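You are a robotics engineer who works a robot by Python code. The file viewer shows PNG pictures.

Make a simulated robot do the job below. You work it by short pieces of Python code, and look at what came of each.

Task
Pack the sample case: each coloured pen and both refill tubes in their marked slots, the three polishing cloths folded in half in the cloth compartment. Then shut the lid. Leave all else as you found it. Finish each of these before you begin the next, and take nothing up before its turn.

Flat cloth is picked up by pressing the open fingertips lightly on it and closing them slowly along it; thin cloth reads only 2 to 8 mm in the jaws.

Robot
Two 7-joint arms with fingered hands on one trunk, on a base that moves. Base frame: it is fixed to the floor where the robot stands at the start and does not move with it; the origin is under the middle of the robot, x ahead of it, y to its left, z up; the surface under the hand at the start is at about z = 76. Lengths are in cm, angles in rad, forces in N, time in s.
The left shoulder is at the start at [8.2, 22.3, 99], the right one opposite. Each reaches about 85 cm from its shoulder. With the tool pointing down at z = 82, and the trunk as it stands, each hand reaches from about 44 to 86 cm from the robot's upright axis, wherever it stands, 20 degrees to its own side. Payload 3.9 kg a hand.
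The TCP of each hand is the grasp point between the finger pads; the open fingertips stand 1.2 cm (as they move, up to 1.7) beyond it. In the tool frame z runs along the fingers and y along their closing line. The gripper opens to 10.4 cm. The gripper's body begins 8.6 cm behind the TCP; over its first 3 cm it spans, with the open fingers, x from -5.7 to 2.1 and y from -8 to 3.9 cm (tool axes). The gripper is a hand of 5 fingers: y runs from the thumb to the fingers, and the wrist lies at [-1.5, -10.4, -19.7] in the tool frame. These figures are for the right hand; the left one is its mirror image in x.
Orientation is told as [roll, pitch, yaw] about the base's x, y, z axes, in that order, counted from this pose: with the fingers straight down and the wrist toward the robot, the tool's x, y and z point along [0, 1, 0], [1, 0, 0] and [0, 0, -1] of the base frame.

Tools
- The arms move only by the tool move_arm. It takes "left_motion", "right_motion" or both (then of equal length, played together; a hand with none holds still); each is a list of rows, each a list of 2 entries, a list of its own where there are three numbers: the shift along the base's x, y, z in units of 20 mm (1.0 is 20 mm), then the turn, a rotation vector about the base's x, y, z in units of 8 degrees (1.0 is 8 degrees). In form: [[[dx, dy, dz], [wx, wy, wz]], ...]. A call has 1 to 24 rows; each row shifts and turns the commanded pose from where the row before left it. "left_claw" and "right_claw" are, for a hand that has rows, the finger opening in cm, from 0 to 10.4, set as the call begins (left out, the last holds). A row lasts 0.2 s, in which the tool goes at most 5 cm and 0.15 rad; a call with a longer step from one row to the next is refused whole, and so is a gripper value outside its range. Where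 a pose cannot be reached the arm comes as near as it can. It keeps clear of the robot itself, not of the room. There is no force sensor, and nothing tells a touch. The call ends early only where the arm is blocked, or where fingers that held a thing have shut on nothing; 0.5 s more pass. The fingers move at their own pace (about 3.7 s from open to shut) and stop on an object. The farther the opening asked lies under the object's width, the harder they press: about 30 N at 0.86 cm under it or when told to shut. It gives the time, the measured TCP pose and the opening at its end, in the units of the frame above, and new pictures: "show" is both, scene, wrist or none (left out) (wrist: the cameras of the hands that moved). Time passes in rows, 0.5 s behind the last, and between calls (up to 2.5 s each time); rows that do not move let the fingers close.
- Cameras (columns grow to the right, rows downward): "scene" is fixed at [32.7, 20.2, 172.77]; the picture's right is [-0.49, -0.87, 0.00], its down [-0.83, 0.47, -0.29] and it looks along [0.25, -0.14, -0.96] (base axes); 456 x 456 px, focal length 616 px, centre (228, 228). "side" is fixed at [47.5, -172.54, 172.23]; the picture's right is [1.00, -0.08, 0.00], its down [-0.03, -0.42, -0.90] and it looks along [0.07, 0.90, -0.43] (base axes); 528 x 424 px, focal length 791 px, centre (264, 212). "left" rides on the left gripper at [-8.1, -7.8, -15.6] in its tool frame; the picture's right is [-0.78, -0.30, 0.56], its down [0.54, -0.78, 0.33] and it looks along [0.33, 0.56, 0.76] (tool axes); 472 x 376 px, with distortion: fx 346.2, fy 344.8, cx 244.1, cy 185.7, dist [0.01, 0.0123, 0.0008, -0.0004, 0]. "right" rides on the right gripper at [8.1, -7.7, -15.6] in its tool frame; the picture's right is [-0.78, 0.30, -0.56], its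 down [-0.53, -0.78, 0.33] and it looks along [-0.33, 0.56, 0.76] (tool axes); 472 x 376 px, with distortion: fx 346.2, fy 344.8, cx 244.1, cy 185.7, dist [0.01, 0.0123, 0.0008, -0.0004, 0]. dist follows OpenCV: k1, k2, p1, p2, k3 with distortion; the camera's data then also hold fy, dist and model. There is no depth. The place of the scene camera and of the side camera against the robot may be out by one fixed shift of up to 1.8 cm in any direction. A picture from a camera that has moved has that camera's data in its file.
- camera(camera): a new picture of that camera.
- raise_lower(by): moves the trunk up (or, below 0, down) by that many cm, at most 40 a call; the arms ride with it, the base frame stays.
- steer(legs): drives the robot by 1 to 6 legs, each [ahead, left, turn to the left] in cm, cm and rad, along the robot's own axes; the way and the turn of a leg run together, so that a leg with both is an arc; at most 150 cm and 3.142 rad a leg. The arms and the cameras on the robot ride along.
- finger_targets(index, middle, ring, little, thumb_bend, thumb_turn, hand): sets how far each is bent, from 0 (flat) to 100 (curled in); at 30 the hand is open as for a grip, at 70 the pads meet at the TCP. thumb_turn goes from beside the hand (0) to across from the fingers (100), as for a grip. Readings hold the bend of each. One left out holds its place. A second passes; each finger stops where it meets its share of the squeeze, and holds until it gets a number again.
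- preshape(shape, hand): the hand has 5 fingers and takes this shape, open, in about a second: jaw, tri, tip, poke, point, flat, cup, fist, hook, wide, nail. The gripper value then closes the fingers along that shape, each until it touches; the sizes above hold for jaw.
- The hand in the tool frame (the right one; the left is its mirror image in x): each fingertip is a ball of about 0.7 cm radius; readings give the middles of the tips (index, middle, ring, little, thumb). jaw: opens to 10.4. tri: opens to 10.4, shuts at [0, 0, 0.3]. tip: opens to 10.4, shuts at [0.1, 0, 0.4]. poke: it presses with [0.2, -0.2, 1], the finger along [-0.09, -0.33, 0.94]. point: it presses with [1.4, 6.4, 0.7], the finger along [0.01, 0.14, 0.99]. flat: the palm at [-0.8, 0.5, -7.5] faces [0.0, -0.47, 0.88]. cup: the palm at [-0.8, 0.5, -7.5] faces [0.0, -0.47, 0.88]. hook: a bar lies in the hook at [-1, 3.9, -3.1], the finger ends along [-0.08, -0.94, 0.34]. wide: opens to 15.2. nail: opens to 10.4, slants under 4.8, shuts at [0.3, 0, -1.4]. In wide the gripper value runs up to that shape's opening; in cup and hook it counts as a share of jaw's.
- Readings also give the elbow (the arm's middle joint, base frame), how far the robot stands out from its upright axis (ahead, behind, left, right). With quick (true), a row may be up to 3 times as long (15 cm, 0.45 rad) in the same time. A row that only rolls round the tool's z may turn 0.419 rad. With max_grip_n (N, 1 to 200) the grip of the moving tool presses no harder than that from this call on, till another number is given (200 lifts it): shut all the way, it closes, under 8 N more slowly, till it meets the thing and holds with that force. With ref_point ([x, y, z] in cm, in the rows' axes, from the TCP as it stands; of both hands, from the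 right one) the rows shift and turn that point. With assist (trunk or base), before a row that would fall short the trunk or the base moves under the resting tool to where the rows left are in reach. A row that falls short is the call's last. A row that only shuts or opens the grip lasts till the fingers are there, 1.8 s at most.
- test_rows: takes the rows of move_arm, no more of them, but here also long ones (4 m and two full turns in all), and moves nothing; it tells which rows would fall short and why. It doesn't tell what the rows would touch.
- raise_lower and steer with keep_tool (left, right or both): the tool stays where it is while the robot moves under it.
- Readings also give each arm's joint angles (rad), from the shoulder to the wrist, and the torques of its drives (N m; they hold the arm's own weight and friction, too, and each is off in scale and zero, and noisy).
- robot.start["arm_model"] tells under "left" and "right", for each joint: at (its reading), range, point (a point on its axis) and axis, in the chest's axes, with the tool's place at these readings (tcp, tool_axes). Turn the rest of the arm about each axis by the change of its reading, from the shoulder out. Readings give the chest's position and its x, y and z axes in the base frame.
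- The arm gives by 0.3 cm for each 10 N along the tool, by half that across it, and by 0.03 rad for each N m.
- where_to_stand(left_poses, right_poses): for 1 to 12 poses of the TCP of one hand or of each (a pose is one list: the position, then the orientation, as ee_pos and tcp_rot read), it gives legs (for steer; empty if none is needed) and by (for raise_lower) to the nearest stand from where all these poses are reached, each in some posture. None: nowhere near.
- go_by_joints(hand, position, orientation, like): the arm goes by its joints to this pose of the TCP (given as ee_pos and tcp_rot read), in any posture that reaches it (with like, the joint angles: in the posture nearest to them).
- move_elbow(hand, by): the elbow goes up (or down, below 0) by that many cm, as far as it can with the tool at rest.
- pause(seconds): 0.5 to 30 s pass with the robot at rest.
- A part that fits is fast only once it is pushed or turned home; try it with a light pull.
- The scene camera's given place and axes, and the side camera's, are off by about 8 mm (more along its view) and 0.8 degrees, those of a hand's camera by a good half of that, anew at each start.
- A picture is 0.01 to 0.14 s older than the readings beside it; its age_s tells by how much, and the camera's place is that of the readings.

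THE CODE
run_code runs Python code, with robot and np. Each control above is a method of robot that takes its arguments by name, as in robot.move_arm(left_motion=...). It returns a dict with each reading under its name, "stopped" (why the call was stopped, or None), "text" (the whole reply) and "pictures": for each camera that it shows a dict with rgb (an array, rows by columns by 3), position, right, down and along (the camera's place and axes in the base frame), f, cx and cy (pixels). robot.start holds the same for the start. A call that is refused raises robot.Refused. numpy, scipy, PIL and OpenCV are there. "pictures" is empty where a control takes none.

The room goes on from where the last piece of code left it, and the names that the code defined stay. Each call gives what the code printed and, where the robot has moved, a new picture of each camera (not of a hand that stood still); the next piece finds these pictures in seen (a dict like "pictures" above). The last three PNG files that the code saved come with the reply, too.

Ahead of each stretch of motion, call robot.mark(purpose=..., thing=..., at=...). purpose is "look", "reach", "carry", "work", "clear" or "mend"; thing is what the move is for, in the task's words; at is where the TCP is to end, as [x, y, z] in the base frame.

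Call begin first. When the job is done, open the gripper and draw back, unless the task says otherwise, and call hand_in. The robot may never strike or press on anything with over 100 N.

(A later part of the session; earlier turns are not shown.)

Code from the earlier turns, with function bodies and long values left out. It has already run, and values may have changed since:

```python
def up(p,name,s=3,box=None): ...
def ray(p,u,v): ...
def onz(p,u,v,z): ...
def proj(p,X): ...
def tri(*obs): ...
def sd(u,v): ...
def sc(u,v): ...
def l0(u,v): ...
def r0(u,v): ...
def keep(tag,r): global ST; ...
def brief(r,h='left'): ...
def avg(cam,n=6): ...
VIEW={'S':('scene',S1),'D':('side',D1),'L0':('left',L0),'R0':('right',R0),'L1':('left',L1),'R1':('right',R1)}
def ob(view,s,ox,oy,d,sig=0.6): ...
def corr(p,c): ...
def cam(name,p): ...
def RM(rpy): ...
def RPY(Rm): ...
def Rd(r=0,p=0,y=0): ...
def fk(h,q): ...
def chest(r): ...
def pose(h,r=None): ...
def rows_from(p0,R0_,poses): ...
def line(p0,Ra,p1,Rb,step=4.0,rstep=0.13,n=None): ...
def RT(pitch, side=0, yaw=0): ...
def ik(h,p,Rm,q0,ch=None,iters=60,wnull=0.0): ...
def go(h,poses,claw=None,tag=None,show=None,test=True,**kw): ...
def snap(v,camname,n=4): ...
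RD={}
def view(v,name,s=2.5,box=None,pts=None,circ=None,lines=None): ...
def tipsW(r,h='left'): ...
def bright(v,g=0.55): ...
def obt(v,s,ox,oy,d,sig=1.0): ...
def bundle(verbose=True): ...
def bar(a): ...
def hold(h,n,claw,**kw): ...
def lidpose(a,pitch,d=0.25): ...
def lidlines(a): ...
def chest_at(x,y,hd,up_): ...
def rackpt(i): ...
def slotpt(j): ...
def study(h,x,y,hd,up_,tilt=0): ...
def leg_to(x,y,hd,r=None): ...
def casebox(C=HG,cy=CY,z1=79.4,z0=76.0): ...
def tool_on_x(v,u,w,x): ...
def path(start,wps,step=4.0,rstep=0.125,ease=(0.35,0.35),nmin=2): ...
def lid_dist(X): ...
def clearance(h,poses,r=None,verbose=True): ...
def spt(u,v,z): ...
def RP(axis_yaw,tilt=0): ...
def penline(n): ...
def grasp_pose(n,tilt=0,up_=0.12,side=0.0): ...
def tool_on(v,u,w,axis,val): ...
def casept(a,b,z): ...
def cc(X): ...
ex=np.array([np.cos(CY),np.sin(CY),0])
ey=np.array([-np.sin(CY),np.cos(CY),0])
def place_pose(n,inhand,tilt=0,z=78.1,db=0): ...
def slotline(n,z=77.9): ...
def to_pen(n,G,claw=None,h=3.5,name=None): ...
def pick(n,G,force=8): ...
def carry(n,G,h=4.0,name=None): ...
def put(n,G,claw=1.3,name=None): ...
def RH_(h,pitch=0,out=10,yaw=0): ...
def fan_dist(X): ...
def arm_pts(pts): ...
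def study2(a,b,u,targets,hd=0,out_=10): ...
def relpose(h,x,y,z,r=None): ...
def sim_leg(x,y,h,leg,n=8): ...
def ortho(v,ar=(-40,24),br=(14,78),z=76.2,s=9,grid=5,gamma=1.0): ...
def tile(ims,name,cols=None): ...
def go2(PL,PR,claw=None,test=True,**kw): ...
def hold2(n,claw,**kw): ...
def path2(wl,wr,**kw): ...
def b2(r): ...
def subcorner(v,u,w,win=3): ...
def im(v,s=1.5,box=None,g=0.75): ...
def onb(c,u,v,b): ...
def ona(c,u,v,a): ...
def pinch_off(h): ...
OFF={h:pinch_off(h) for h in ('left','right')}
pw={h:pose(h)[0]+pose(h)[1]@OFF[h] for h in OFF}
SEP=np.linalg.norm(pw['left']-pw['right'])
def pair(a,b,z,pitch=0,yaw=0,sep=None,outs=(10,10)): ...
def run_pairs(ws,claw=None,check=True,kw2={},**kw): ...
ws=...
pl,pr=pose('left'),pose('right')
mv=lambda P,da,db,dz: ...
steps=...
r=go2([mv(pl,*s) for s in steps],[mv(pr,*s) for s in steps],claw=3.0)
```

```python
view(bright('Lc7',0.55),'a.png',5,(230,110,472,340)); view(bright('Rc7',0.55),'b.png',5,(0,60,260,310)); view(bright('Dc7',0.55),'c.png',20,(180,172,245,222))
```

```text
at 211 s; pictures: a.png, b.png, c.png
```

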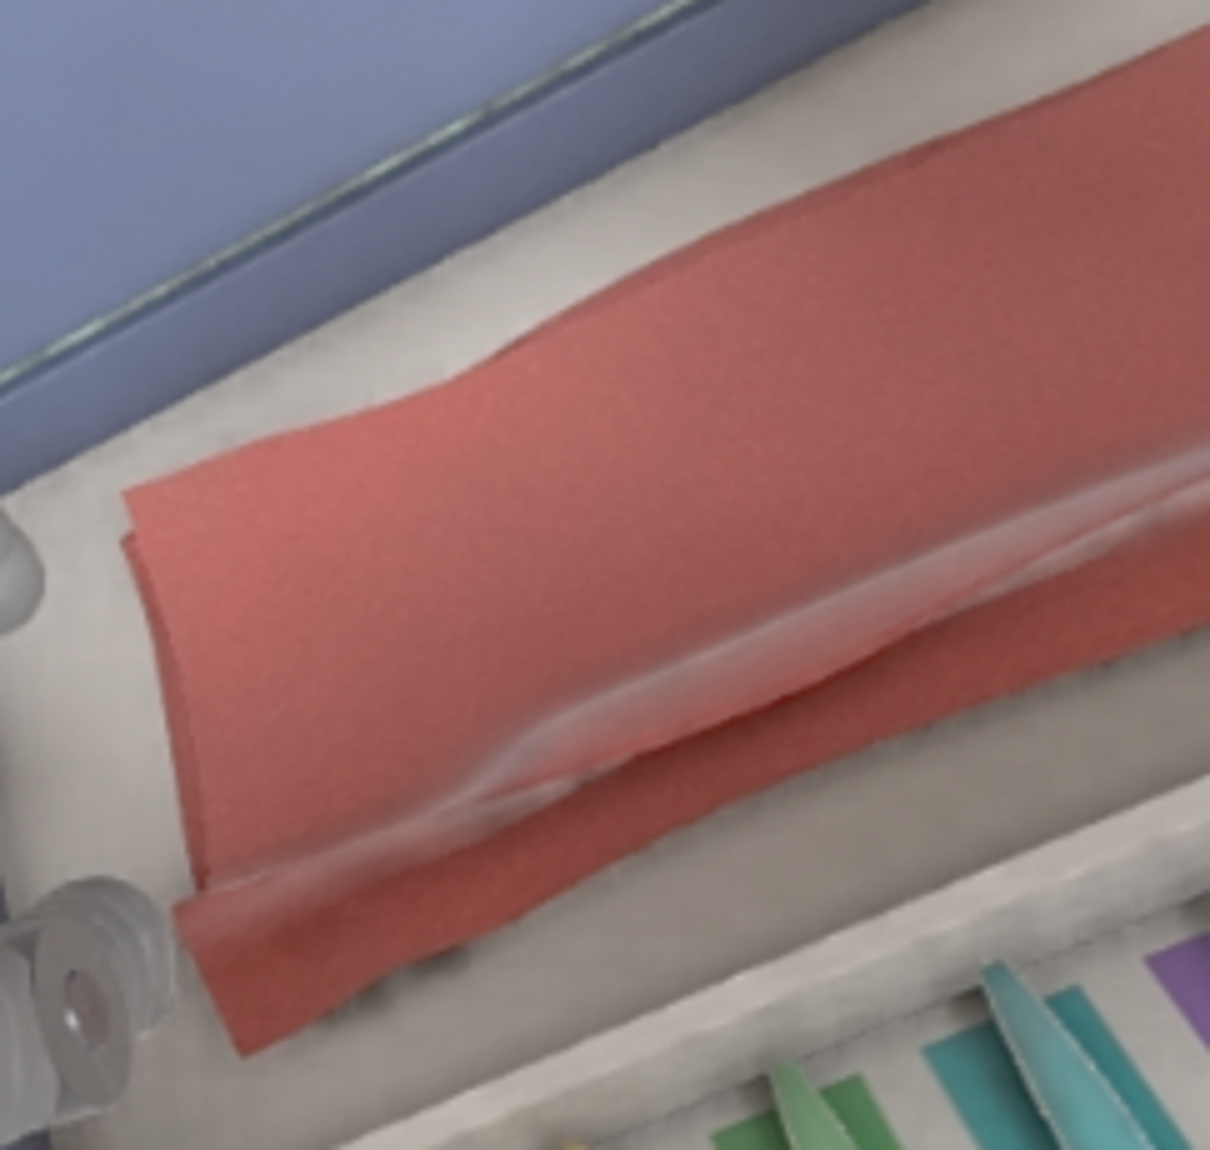

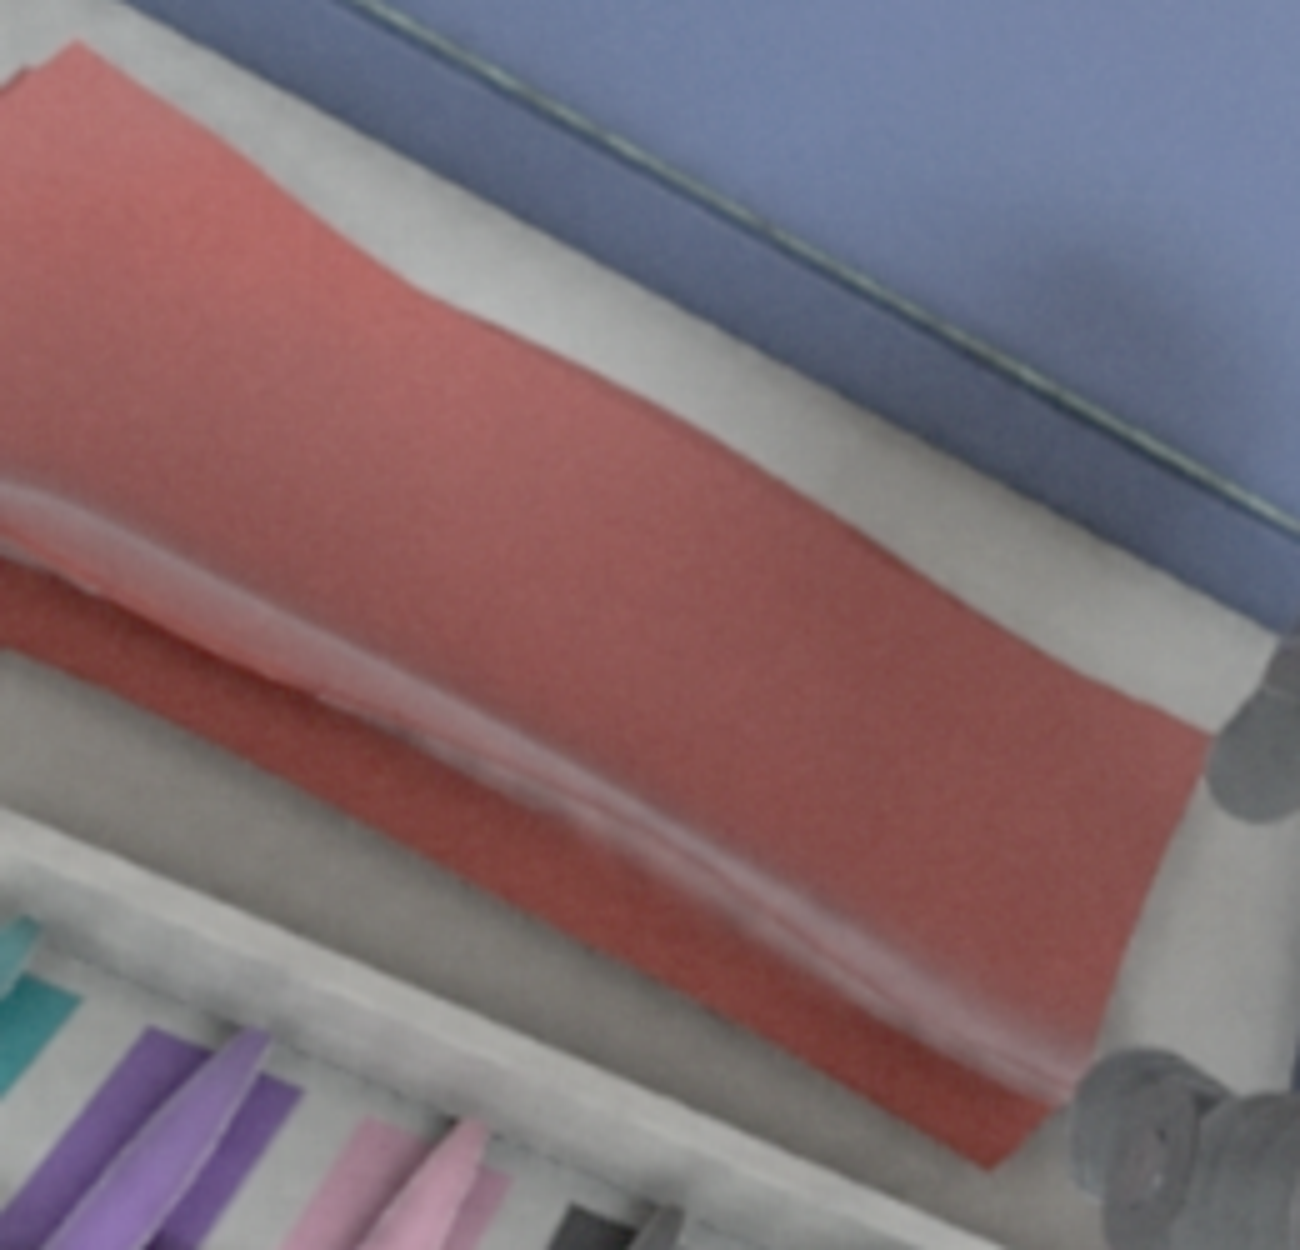

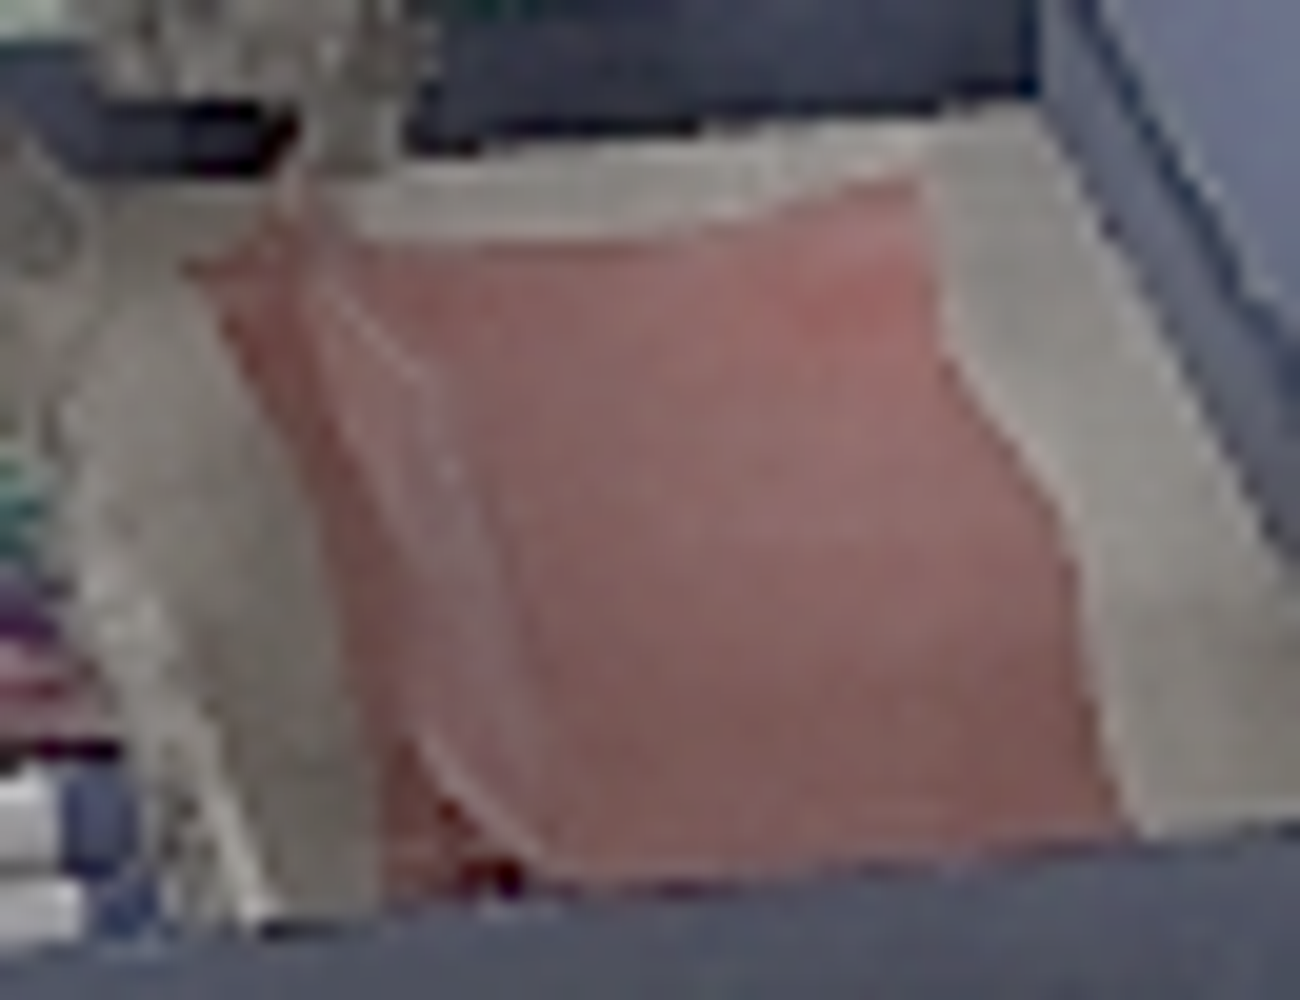

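```python
X,e=tri((cam(*VIEW['Lc7']),230+180/5,110+905/5),(cam(*VIEW['Dc7']),180+290/20,172+170/20)); print('ridge',cc(X),e)
def hand_pts(h,p,Rm,step=1.0):
    """rough outline of hand, wrist and camera: (point, radius)"""
    sx=1 if h=='right' else -1; o=[]
    for x in (-4.6,-1.7,1.2):
        for (y,z,rad) in [(2.6,-8.5,1.2),(0,-10.5,1.5),(-2.5,-12.5,1.6),(2.0,-4.8,0.9),(-0.7,-5.5,0.8)]: o.append(([x*sx,y,z],rad))
    o+=[([0,2.3,0.4],0.7),([0,3.2,-1],0.7),([0,4,-3.3],0.8),([0,-2.4,0.3],0.8),([0,-3.4,-1.7],0.9),([0,-5,-7],1.7),([-1.5*sx,-6,-14],3.6),([-1.5*sx,-10.4,-19.7],6.3),([8.1*sx,-7.8,-15.6],2.8)]
    return p+np.array([a for a,_ in o])@Rm.T,np.array([b for _,b in o])
def hand_lid(h,poses):
    d=[]
    for p,Rm in poses:
        X,rad=hand_pts(h,p,Rm); d.append((lid_dist(X-0.0)-rad-0.3).min())
    return np.round(d,1)
PINCH=dict(left=(6.05,42.6),right=(5.55,23.2)); YW=-1.5; OUT=dict(left=20,right=-6)
GP=lambda h,z:(casept(*PINCH[h],z),RH_(h,0,OUT[h],YW))
wl=[(casept(-15,36,89.5),RH_('left',-7,15,0)),(casept(-6,42.6,86),RH_('left',-2,19,YW)),GP('left',80)]
wr=[(casept(-15.5,15.5,89.5),RH_('right',-7,2,0)),(casept(-6.5,23.0,86),RH_('right',-2,-5,YW)),GP('right',80)]
PL,PR=path2(wl,wr,step=3.8)
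print(len(PL),hand_lid('right',PR+[GP('right',77)]),hand_lid('left',PL))
clearance('left',PL+[GP('left',77)]);o=clearance('right',PR+[GP('right',77)]); print(o[:,0].round(1))
print(robot.test_rows(left_motion=rows_from(*pose('left'),PL+[GP('left',76.9)]),right_motion=rows_from(*pose('right'),PR+[GP('right',76.9)]))['text'])
q=np.array(ST['right_joint angles'])
for p,Rm in PR+[GP('right',76.9)]: q,ep,er,pts=ik('right',p,Rm,q)
print(q,[cc(x) for x in pts[[1,3,5]]])
```

```text
ridge [-13.31  12.18  78.57] [0.14, 0.14]
16 [15.5 15.4 15.2 14.9 14.5 14.  13.4 12.8 11.   8.9  7.2  4.1  1.7  1.5  1.5  1.3  1.5] [14.4 14.5 14.6 15.2 16.4 18.1 20.1 22.5 24.  24.6 24.9 24.9 23.9 22.6 21.5 21. ]
rows 17 min arm-lid 14.6 at 0 tcp-lid 18.0 lowest arm z 89.5 ik err 0.01
rows 17 min arm-lid 1.5 at 13 tcp-lid 6.8 lowest arm z 88.7 ik err 0.02
[15.7 15.6 15.4 15.  14.6 14.1 13.4 12.7 10.9  8.3  5.8  3.4  1.7  1.5  1.7  2.   2.3]
every row is in reach
left fingertips at the last pose, as now bent (base frame): [[61.3, 87.9, 76.5], [58.3, 90.2, 81.0], [57.7, 92.0, 81.3], [57.4, 93.2, 81.5], [56.6, 87.4, 76.6]]
right fingertips at the last pose, as now bent (base frame): [[63.7, 68.9, 76.5], [61.2, 68.3, 81.7], [61.1, 66.7, 82.6], [61.1, 65.7, 83.3], [59.2, 68.4, 76.6]]
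[ 1.15 -0.14 -1.24  0.4   0.49 -0.86  0.81] [array([-59.69,   3.79, 118.89]), array([-30.49,  10.45, 105.46]), array([-4.88, 24.05, 96.66])]
at 211 s; pictures: scene, side
```

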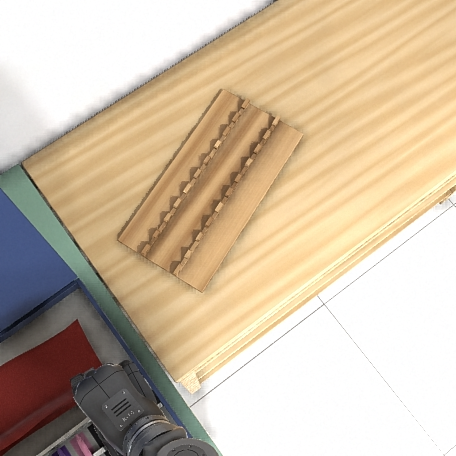

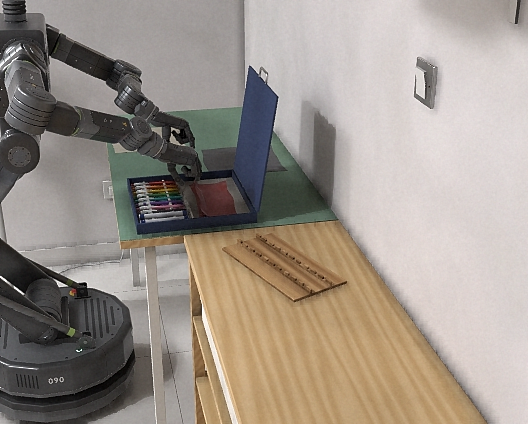

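```python
wl=[(casept(-15.5,37,89.5),RH_('left',-7,15,0)),(casept(-8,43.8,86.5),RH_('left',-3,19,YW)),(casept(2,43.6,82.5),RH_('left',0,20,YW)),GP('left',80)]
wr=[(casept(-16,16.5,89.5),RH_('right',-7,2,0)),(casept(-8.5,24.2,86.5),RH_('right',-3,-5,YW)),(casept(1.5,24.2,82.5),RH_('right',0,-6,YW)),GP('right',80)]
PL,PR=path2(wl,wr,step=3.6); print(len(PL),hand_lid('right',PR))
robot.mark(purpose='reach',thing='the grey polishing cloth',at=list(GP('left',77.1)[0]))
r=go2(PL,PR,claw=3.3); b2(r); print(r['right_joint angles'],r['left_joint torques'],r['right_joint torques'])
snap('Lg1','left');snap('Rg1','right');snap('Dg1','side')
tile([im(v) for v in ('Lg1','Rg1')],'a.png',2)
tile([ortho(v,(-9,22),(15,49),76.15,18,gamma=0.6) for v in ('Lg1','Rg1','Lc4','Rc4')],'b.png',2)
```

```text
17 [15.6 15.7 15.6 15.4 15.1 14.7 14.1 13.6 12.7 11.2  9.8  7.5  4.6  2.5  2.1  1.7  1.3]
left [ 6.01 42.5  80.04] [-0.352, 0.004, 0.129] w 2.97 tips [-0.04, 2.41, 0.36] [-0.03, -2.54, 0.4] elbow [-31.66  60.88 107.  ]
right [ 5.65 23.26 79.98] [-0.106, 0.002, 0.129] w 3.33 tips [-0.01, 2.3, 0.44] [0.07, -2.4, 0.31] elbow [-29.44   7.19 106.1 ]
t 215.7 fan 12.8 chest z 119.05
[1.176, -0.031, -1.295, 0.644, 0.529, -0.998, 0.867] [18.82, 1.43, 4.7, 1.02, 0.07, 0.73, 0.01] [20.29, -2.05, 4.72, 2.56, -0.52, 0.6, 0.0]
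at 216 s; pictures: scene, right, left, side, a.png, b.png
```

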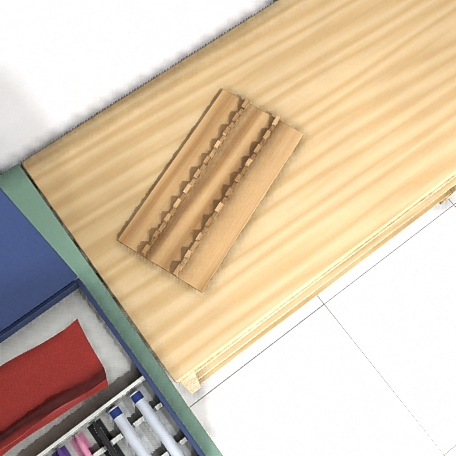

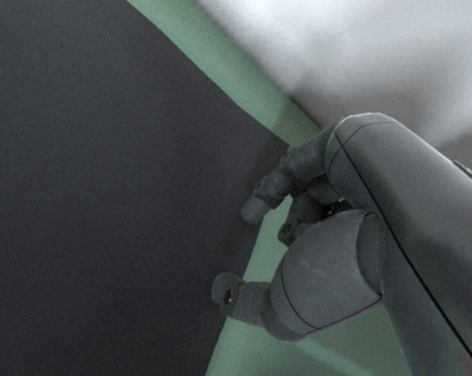

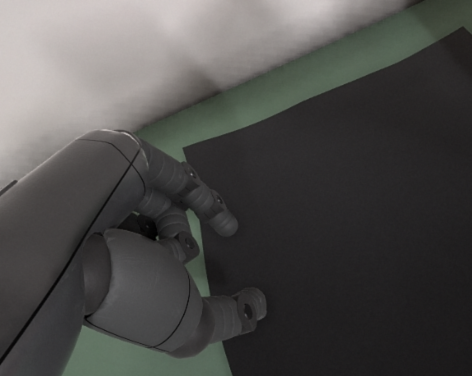

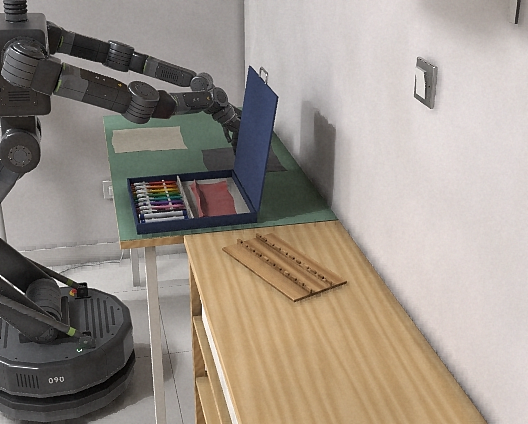

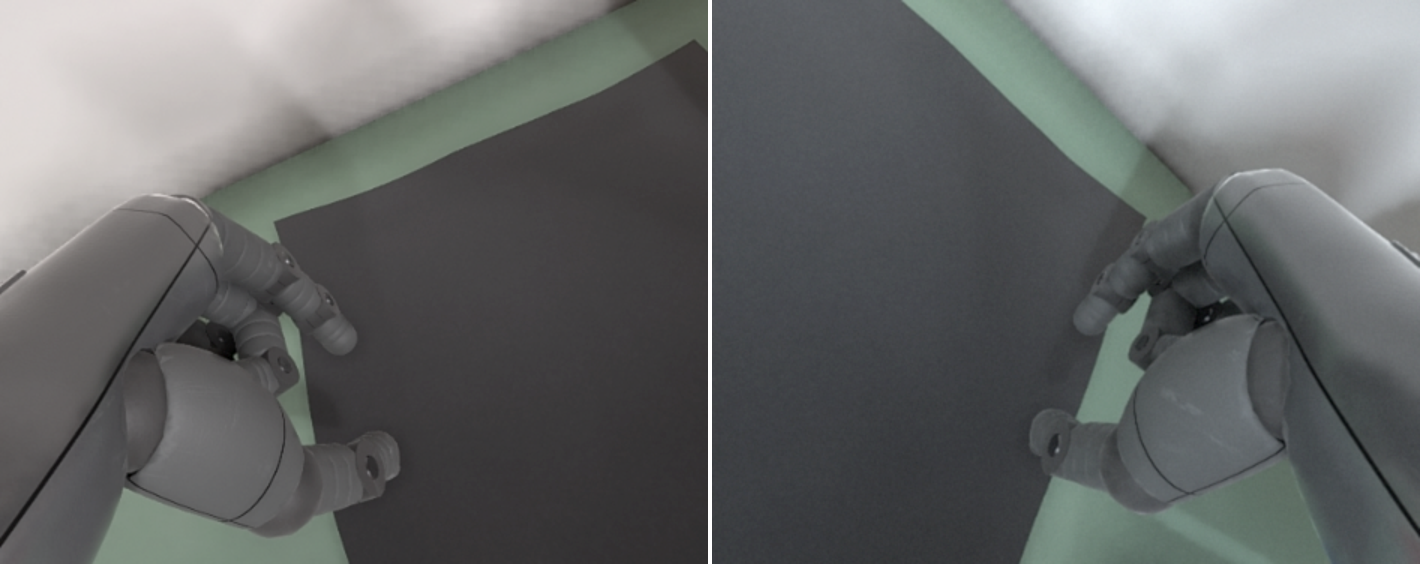

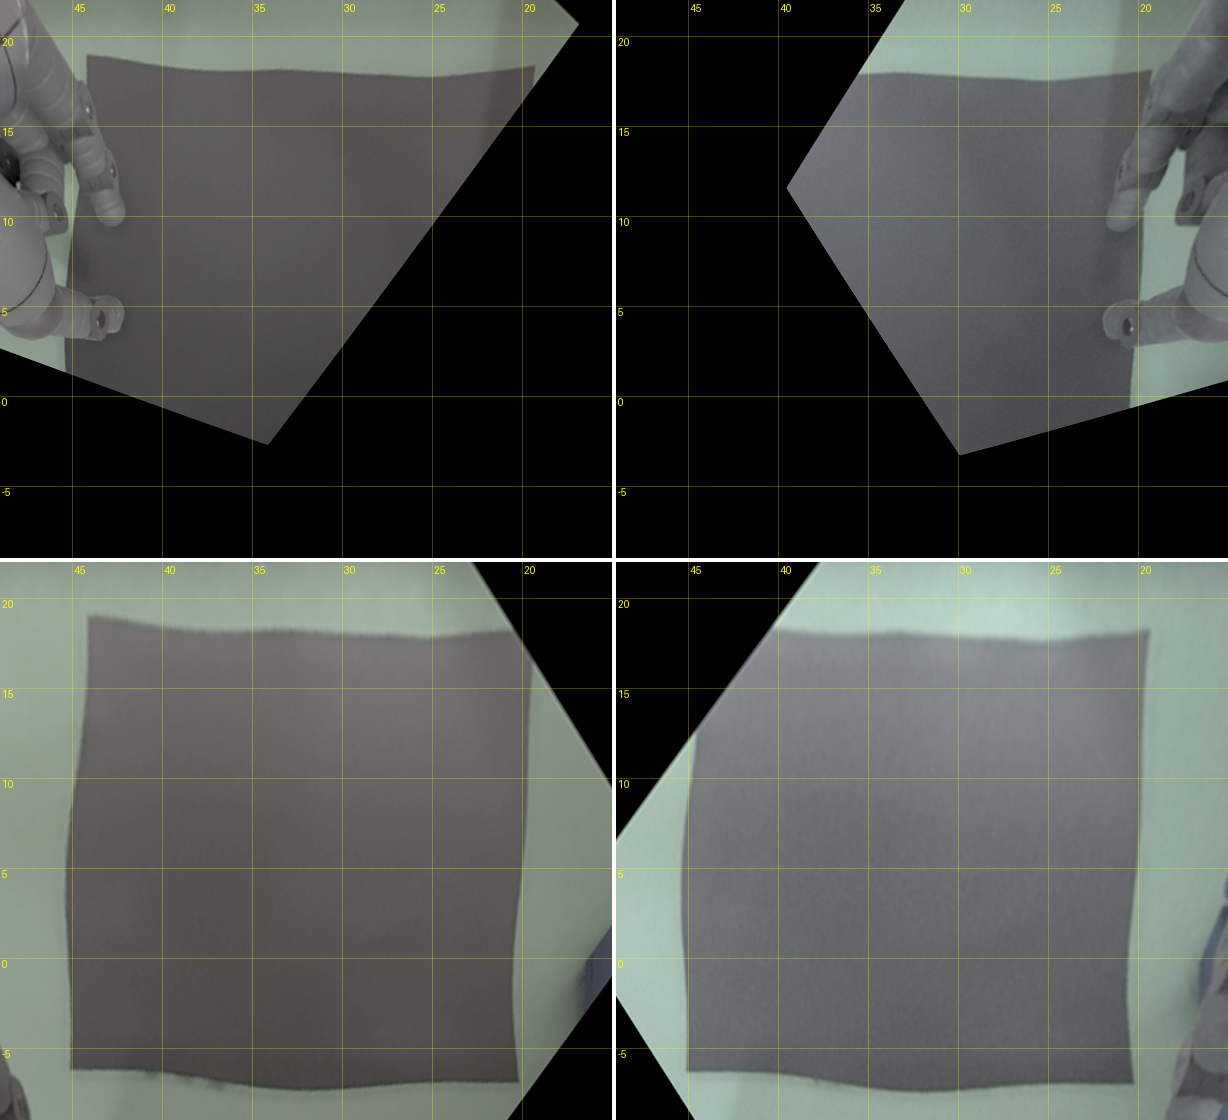

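```python
for v,c_ in (('Dg2','scene'),('Sg2','side'),('Lg2','left'),('Rg2','right')):
    snap(v,c_)
from PIL import Image
view('Dg2','a.png',2.2)
view('Lg2','b.png',2)
view('Rg2','c.png',2)
b2(ST)
```

```text
left [ 6.01 42.5  80.04] [-0.352, 0.004, 0.129] w 2.97 tips [-0.04, 2.41, 0.36] [-0.03, -2.54, 0.4] elbow [-31.66  60.88 107.  ]
right [ 5.65 23.26 79.98] [-0.106, 0.002, 0.129] w 3.33 tips [-0.01, 2.3, 0.44] [0.07, -2.4, 0.31] elbow [-29.44   7.19 106.1 ]
t 215.7 fan 12.8 chest z 119.05
at 216 s; pictures: a.png, b.png, c.png
```

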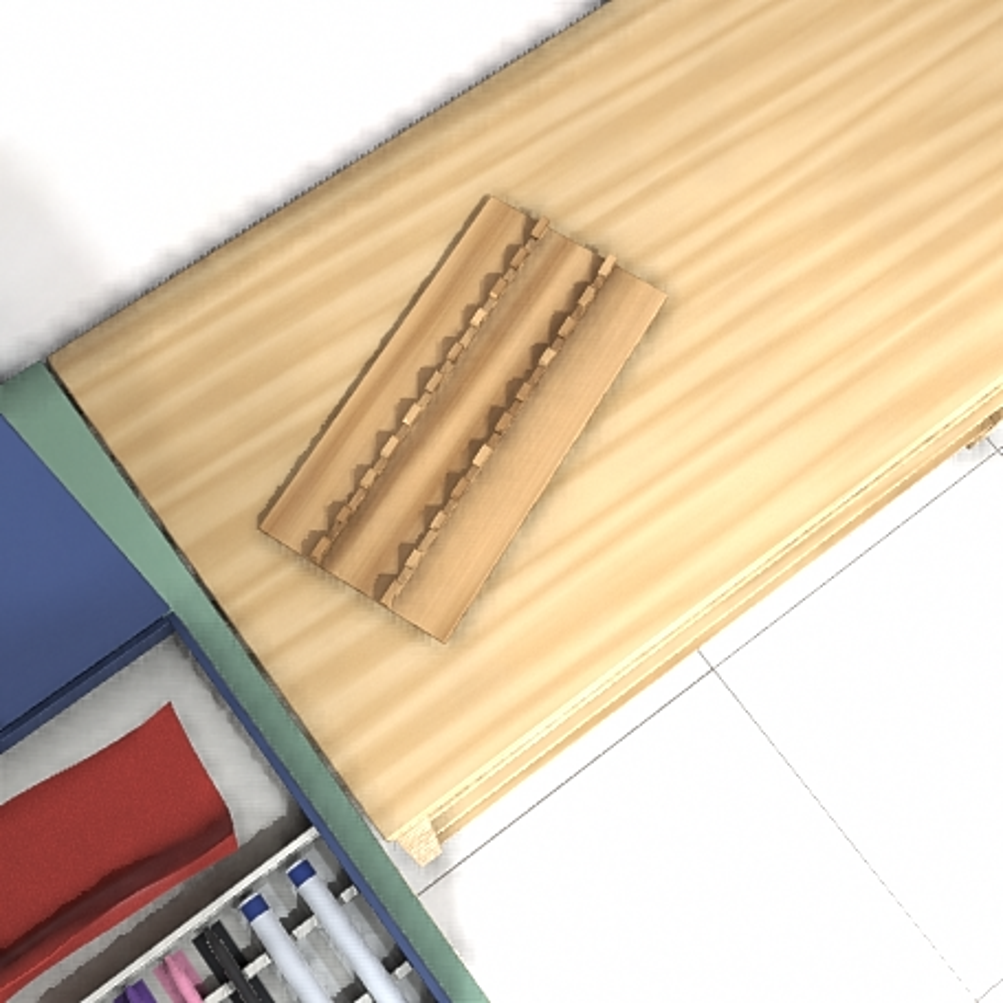

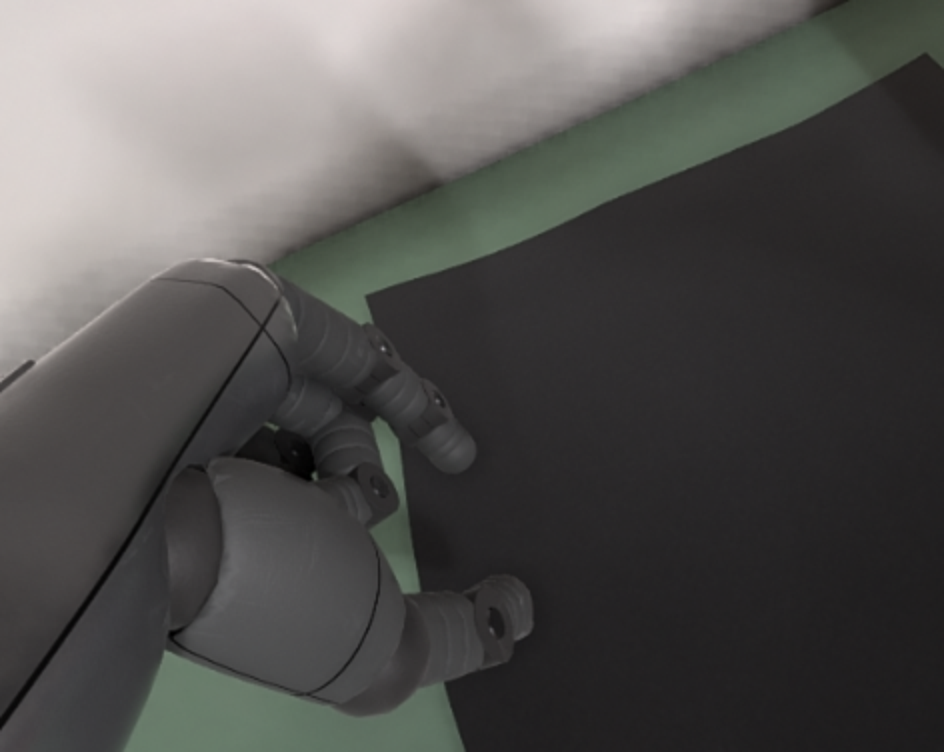

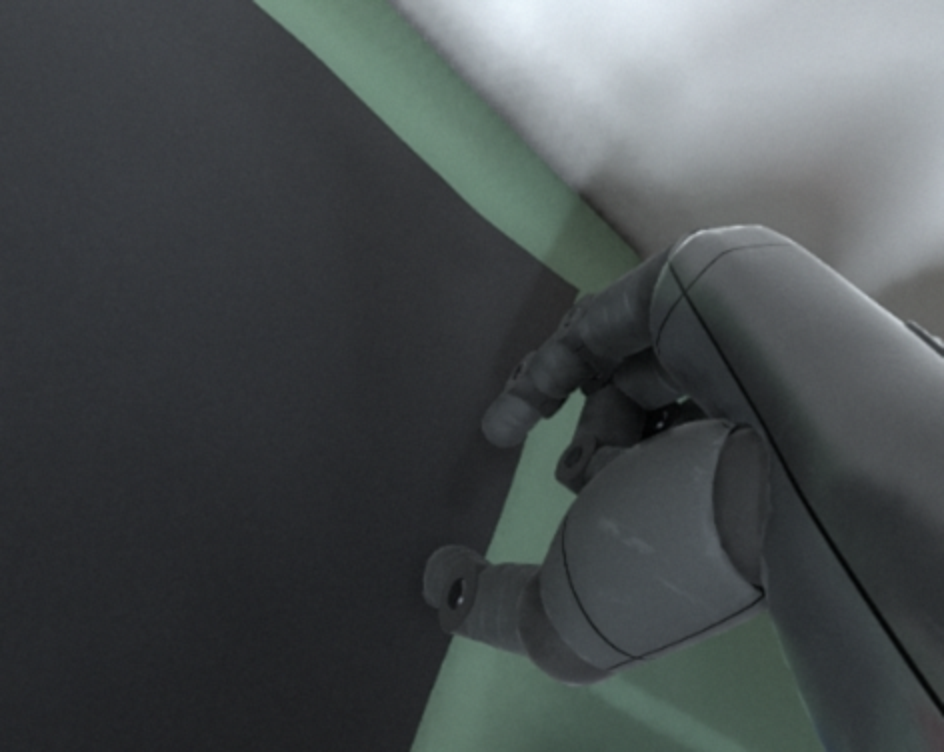

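```python
robot.mark(purpose='reach',thing='grey polishing cloth',at=[float(x) for x in GP('left',76.92)[0]])
PL,PR=path2([GP('left',76.92)],[GP('right',76.92)],step=1.0,ease=(0.6,0.2))
print(len(PL),hand_lid('right',PR))
r=go2(PL,PR); b2(r)
for h in ('left','right'): print(h,np.round([cc(x) for x in tipsW(r,h)[[0,4]]],2))
```

```text
5 [1.4 1.5 1.5 1.5 1.5]
left [ 6.12 42.65 77.23] [-0.353, 0.0, 0.129] w 3.22 tips [0.0, 2.33, 0.37] [-0.08, -2.52, 0.25] elbow [-31.63  59.16 105.4 ]
right [ 5.51 23.21 77.15] [-0.106, 0.0, 0.131] w 3.39 tips [-0.01, 2.3, 0.44] [0.07, -2.4, 0.31] elbow [-29.8    8.77 105.7 ]
t 217.2 fan 12.8 chest z 118.99
left [[ 8.45 42.46 76.88]
 [ 3.6  42.55 77.02]]
right [[ 7.8  23.1  76.71]
 [ 3.11 23.3  76.83]]
at 217 s; pictures: scene, right, left, side
```

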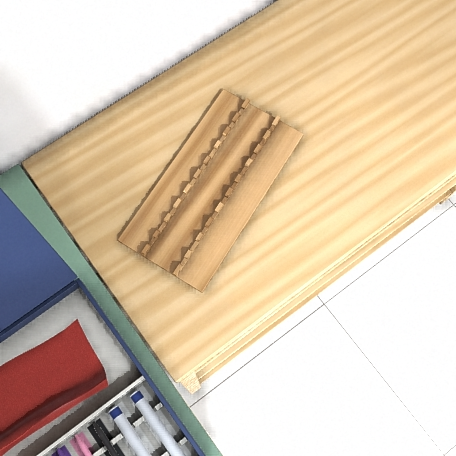

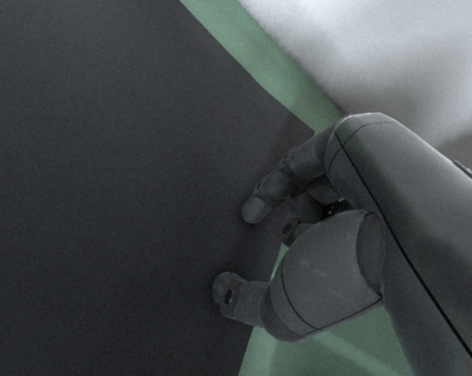

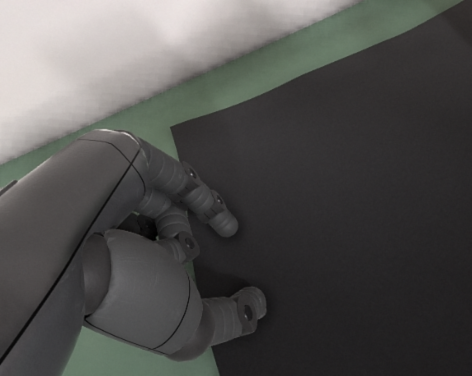

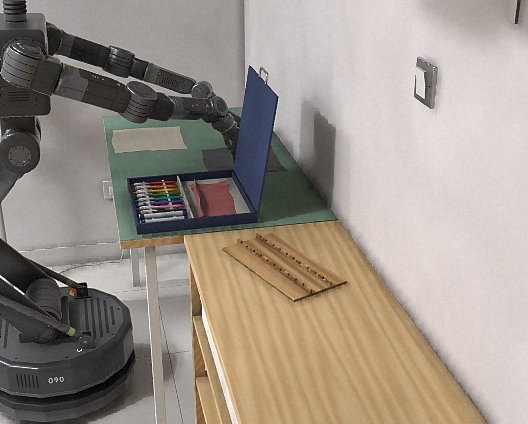

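```python
robot.mark(purpose='work',thing='grey polishing cloth',at=ST['left_ee_pos'])
r=hold2(1,0,max_grip_n=7); b2(r)
for v,c_ in (('Lg3','left'),('Rg3','right')): snap(v,c_)
tile([im('Lg3',2,(60,100,360,376),0.55),im('Rg3',2,(120,100,420,376),0.55)],'a.png')
```

```text
left [ 6.03 42.68 77.29] [-0.351, 0.002, 0.131] w 0.0 tips [-0.39, 0.21, 0.38] [-0.2, -1.17, 0.43] elbow [-31.61  59.25 105.5 ]
right [ 5.5  23.39 77.17] [-0.103, -0.004, 0.133] w 0.0 tips [0.2, 0.43, 0.4] [-0.09, -0.53, 0.25] elbow [-29.82   8.66 105.6 ]
t 219.9 fan 12.8 chest z 118.98
at 220 s; pictures: scene, right, left, side, a.png
```

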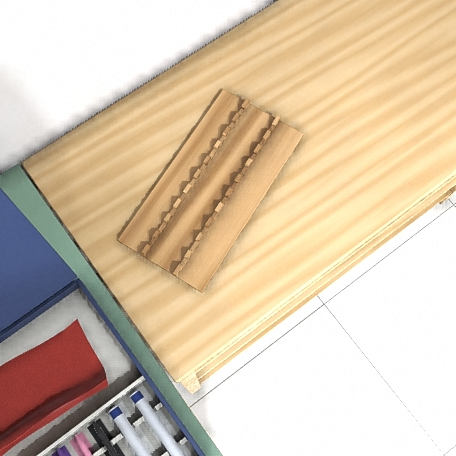

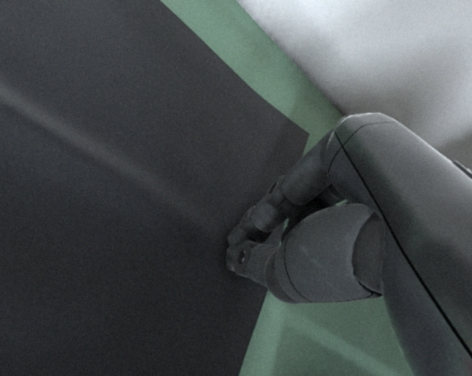

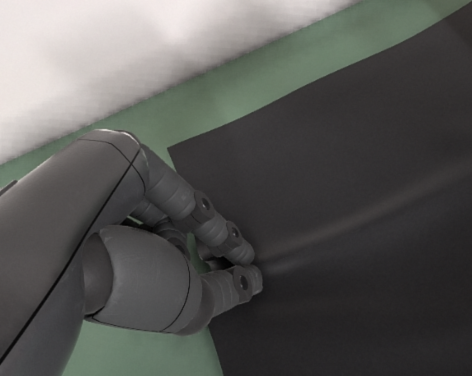

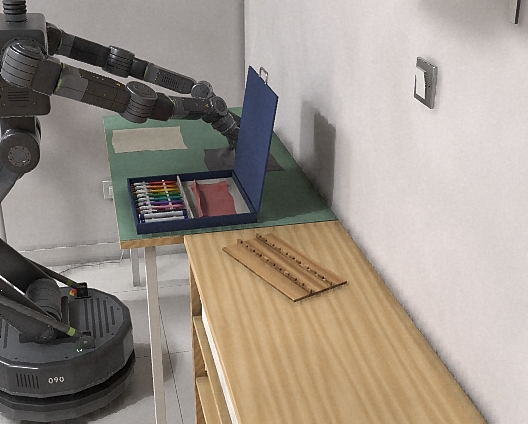

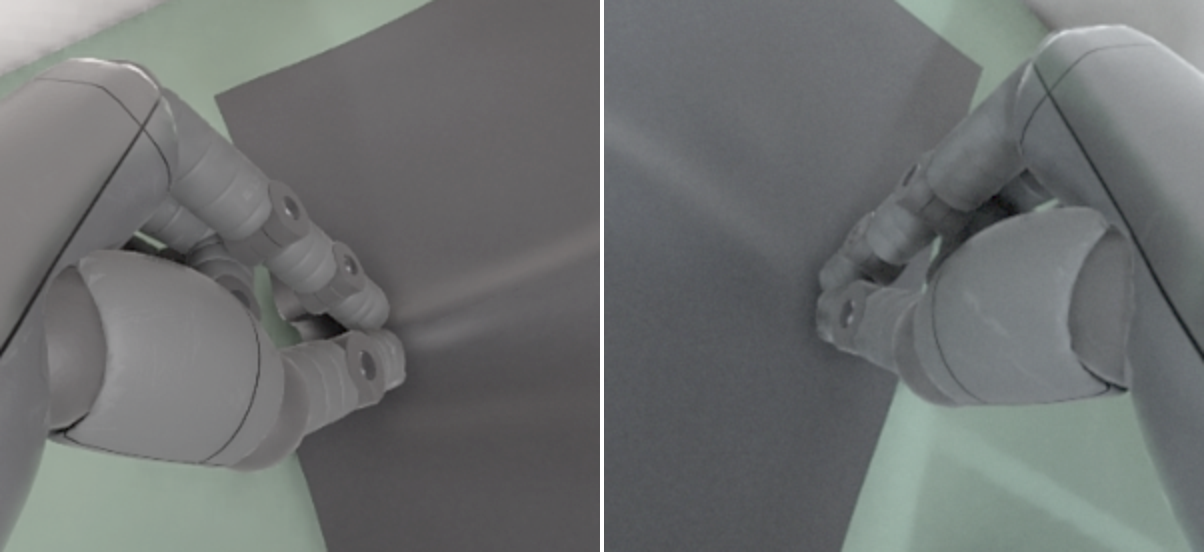

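```python
tile([ortho('Rg2',(-10,22),(16,50),s=14,gamma=0.5),ortho('Rg3',(-10,22),(16,50),s=14,gamma=0.5),ortho('Lg2',(-10,22),(16,50),s=14,gamma=0.5),ortho('Lg3',(-10,22),(16,50),s=14,gamma=0.5)],'a.png',2)
print([k for k in VIEW if k[1]=='c'])
for k in VIEW:
    if k[1]=='c' and k[0] in 'LR':
        h='left' if k[0]=='L' else 'right'; rr=RD[k]; print(k,rr['clock'],cc(np.array(rr[h+'_ee_pos'])),rr[h+'_grip_width'],rr[h+'_fingertips'][0],rr[h+'_fingertips'][4],rr[h+'_bend'])
print(ST['left_bend'],ST['right_bend'])
```

```text
Traceback (most recent call last):
  File "code87", line 2, in <module>
    print([k for k in VIEW if k[1]=='c'])
                              ~^^^
IndexError: string index out of range
at 220 s; pictures: a.png
```

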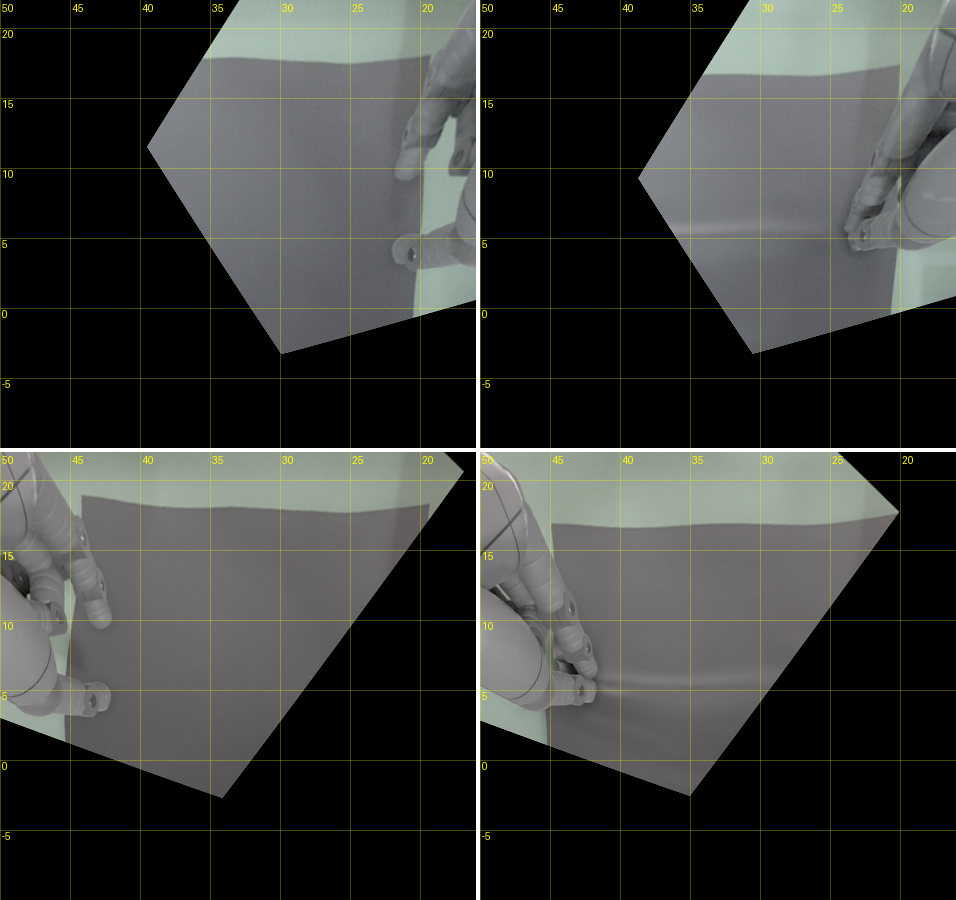

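```python
for k in VIEW:
    if len(k)>1 and k[1]=='c' and k[0] in 'LR':
        h='left' if k[0]=='L' else 'right'; rr=RD[k]; print(k,rr['clock'],cc(np.array(rr[h+'_ee_pos'])),rr[h+'_tcp_rot'],rr[h+'_grip_width'],rr[h+'_fingertips'][0],rr[h+'_fingertips'][4],rr[h+'_bend'])
print(ST['left_bend'],ST['right_bend'])
print(ST['right_fingertips']); print(np.round([cc(x) for x in tipsW(ST,'right')],2)); print(np.round([cc(x) for x in tipsW(ST,'left')],2))
ks=[k for k in VIEW if k.startswith('Rc')]
tile([im(k,1.6,(120,100,420,376),0.7) for k in ks[:4]]+[im('Rg3',1.6,(120,100,420,376),0.5)],'a.png',3)
```

```text
Lc0 186.1 [-19.65  42.38  93.03] [-0.171, 0.002, 0.155] 2.13 [-0.89, 1.76, 0.39] [-0.02, -1.94, 0.35] [62.0, 62.0, 95.0, 96.0, 61.0, 100.0]
Rc0 186.1 [-19.43  18.35  92.91] [0.178, 0.002, 0.159] 10.39 [0.6, 5.78, 0.25] [0.02, -5.93, 0.21] [30.0, 30.0, 30.0, 30.0, 30.0, 97.0]
Lc1 190.6 [-22.69  43.23  80.02] [-0.173, -0.005, 0.12] 4.93 [0.07, 3.28, 0.34] [0.01, -3.33, 0.36] [51.0, 93.0, 95.0, 96.0, 51.0, 100.0]
Rc1 190.6 [-23.42  22.66  80.02] [0.178, 0.0, 0.121] 4.93 [0.13, 3.21, 0.46] [-0.03, -3.31, 0.22] [50.0, 93.0, 95.0, 96.0, 51.0, 100.0]
Lc2 192.1 [-22.55  43.22  77.22] [-0.175, 0.0, 0.119] 5.0 [0.07, 3.28, 0.34] [-0.04, -3.39, 0.29] [51.0, 93.0, 95.0, 96.0, 50.0, 100.0]
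Rc2 192.1 [-23.5   22.6   77.14] [0.174, 0.004, 0.122] 4.93 [0.06, 3.29, 0.37] [-0.03, -3.31, 0.22] [50.0, 93.0, 95.0, 96.0, 52.0, 100.0]
Lc3 195.2 [-22.57  43.13  77.11] [-0.176, -0.002, 0.119] 1.33 [-0.22, 0.14, 0.17] [-0.11, -1.49, 0.07] [72.0, 100.0, 100.0, 100.0, 61.0, 100.0]
Rc3 195.2 [-23.53  22.62  77.11] [0.173, 0.004, 0.122] 1.44 [0.09, 1.4, 0.16] [0.07, -0.3, 0.11] [66.0, 97.0, 99.0, 100.0, 73.0, 100.0]
Lc4 197.9 [-19.99  43.13  91.29] [-0.173, -0.08, 0.119] 0.0 [-0.35, -0.02, 0.36] [-0.02, -1.4, 0.35] [71.0, 100.0, 100.0, 100.0, 66.0, 100.0]
Rc4 197.9 [-20.94  22.71  91.38] [0.171, -0.087, 0.12] 0.88 [0.07, 1.24, 0.29] [0.11, -0.1, 0.05] [67.0, 100.0, 100.0, 100.0, 71.0, 100.0]
Lc5 202.9 [-1.68  9.82 90.7 ] [-0.176, -0.262, 0.155] 0.0 [-0.35, -0.02, 0.36] [-0.02, -1.4, 0.35] [71.0, 100.0, 100.0, 100.0, 66.0, 100.0]
Rc5 202.9 [ -2.92 -10.43  90.31] [0.176, -0.262, 0.154] 0.88 [0.07, 1.24, 0.29] [0.11, -0.1, 0.05] [67.0, 100.0, 100.0, 100.0, 71.0, 100.0]
Lc6 207.5 [-13.29  10.13  78.65] [-0.174, -0.232, 0.155] 0.0 [-0.31, -0.07, 0.31] [-0.02, -1.4, 0.35] [71.0, 100.0, 100.0, 100.0, 66.0, 100.0]
Rc6 207.5 [-14.48 -10.42  78.07] [0.181, -0.232, 0.154] 0.88 [0.07, 1.24, 0.29] [0.11, -0.1, 0.05] [67.0, 100.0, 100.0, 100.0, 71.0, 100.0]
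Lc7 211.0 [-16.72  10.18  88.64] [-0.173, -0.232, 0.155] 3.15 [-0.11, 2.28, 0.31] [-0.02, -2.4, 0.31] [57.0, 93.0, 95.0, 96.0, 57.0, 100.0]
Rc7 211.0 [-18.02 -10.55  88.11] [0.176, -0.229, 0.152] 3.11 [0.01, 2.16, 0.4] [-0.03, -2.3, 0.25] [58.0, 93.0, 95.0, 96.0, 58.0, 100.0]
[70.0, 100.0, 100.0, 100.0, 69.0, 100.0] [69.0, 96.0, 98.0, 99.0, 70.0, 100.0]
[[0.2, 0.43, 0.4], [-0.9, -0.45, -5.17], [-2.45, -0.7, -6.06], [-3.6, -0.84, -6.63], [-0.09, -0.53, 0.25]]
[[ 5.93 23.54 76.75]
 [ 5.02 23.04 82.4 ]
 [ 4.73 21.59 83.45]
 [ 4.56 20.51 84.13]
 [ 4.96 23.29 76.93]]
[[ 6.22 42.18 77.07]
 [ 5.83 45.56 82.39]
 [ 5.6  47.29 82.42]
 [ 5.49 48.45 82.61]
 [ 4.85 42.37 76.96]]
at 220 s; pictures: a.png
```

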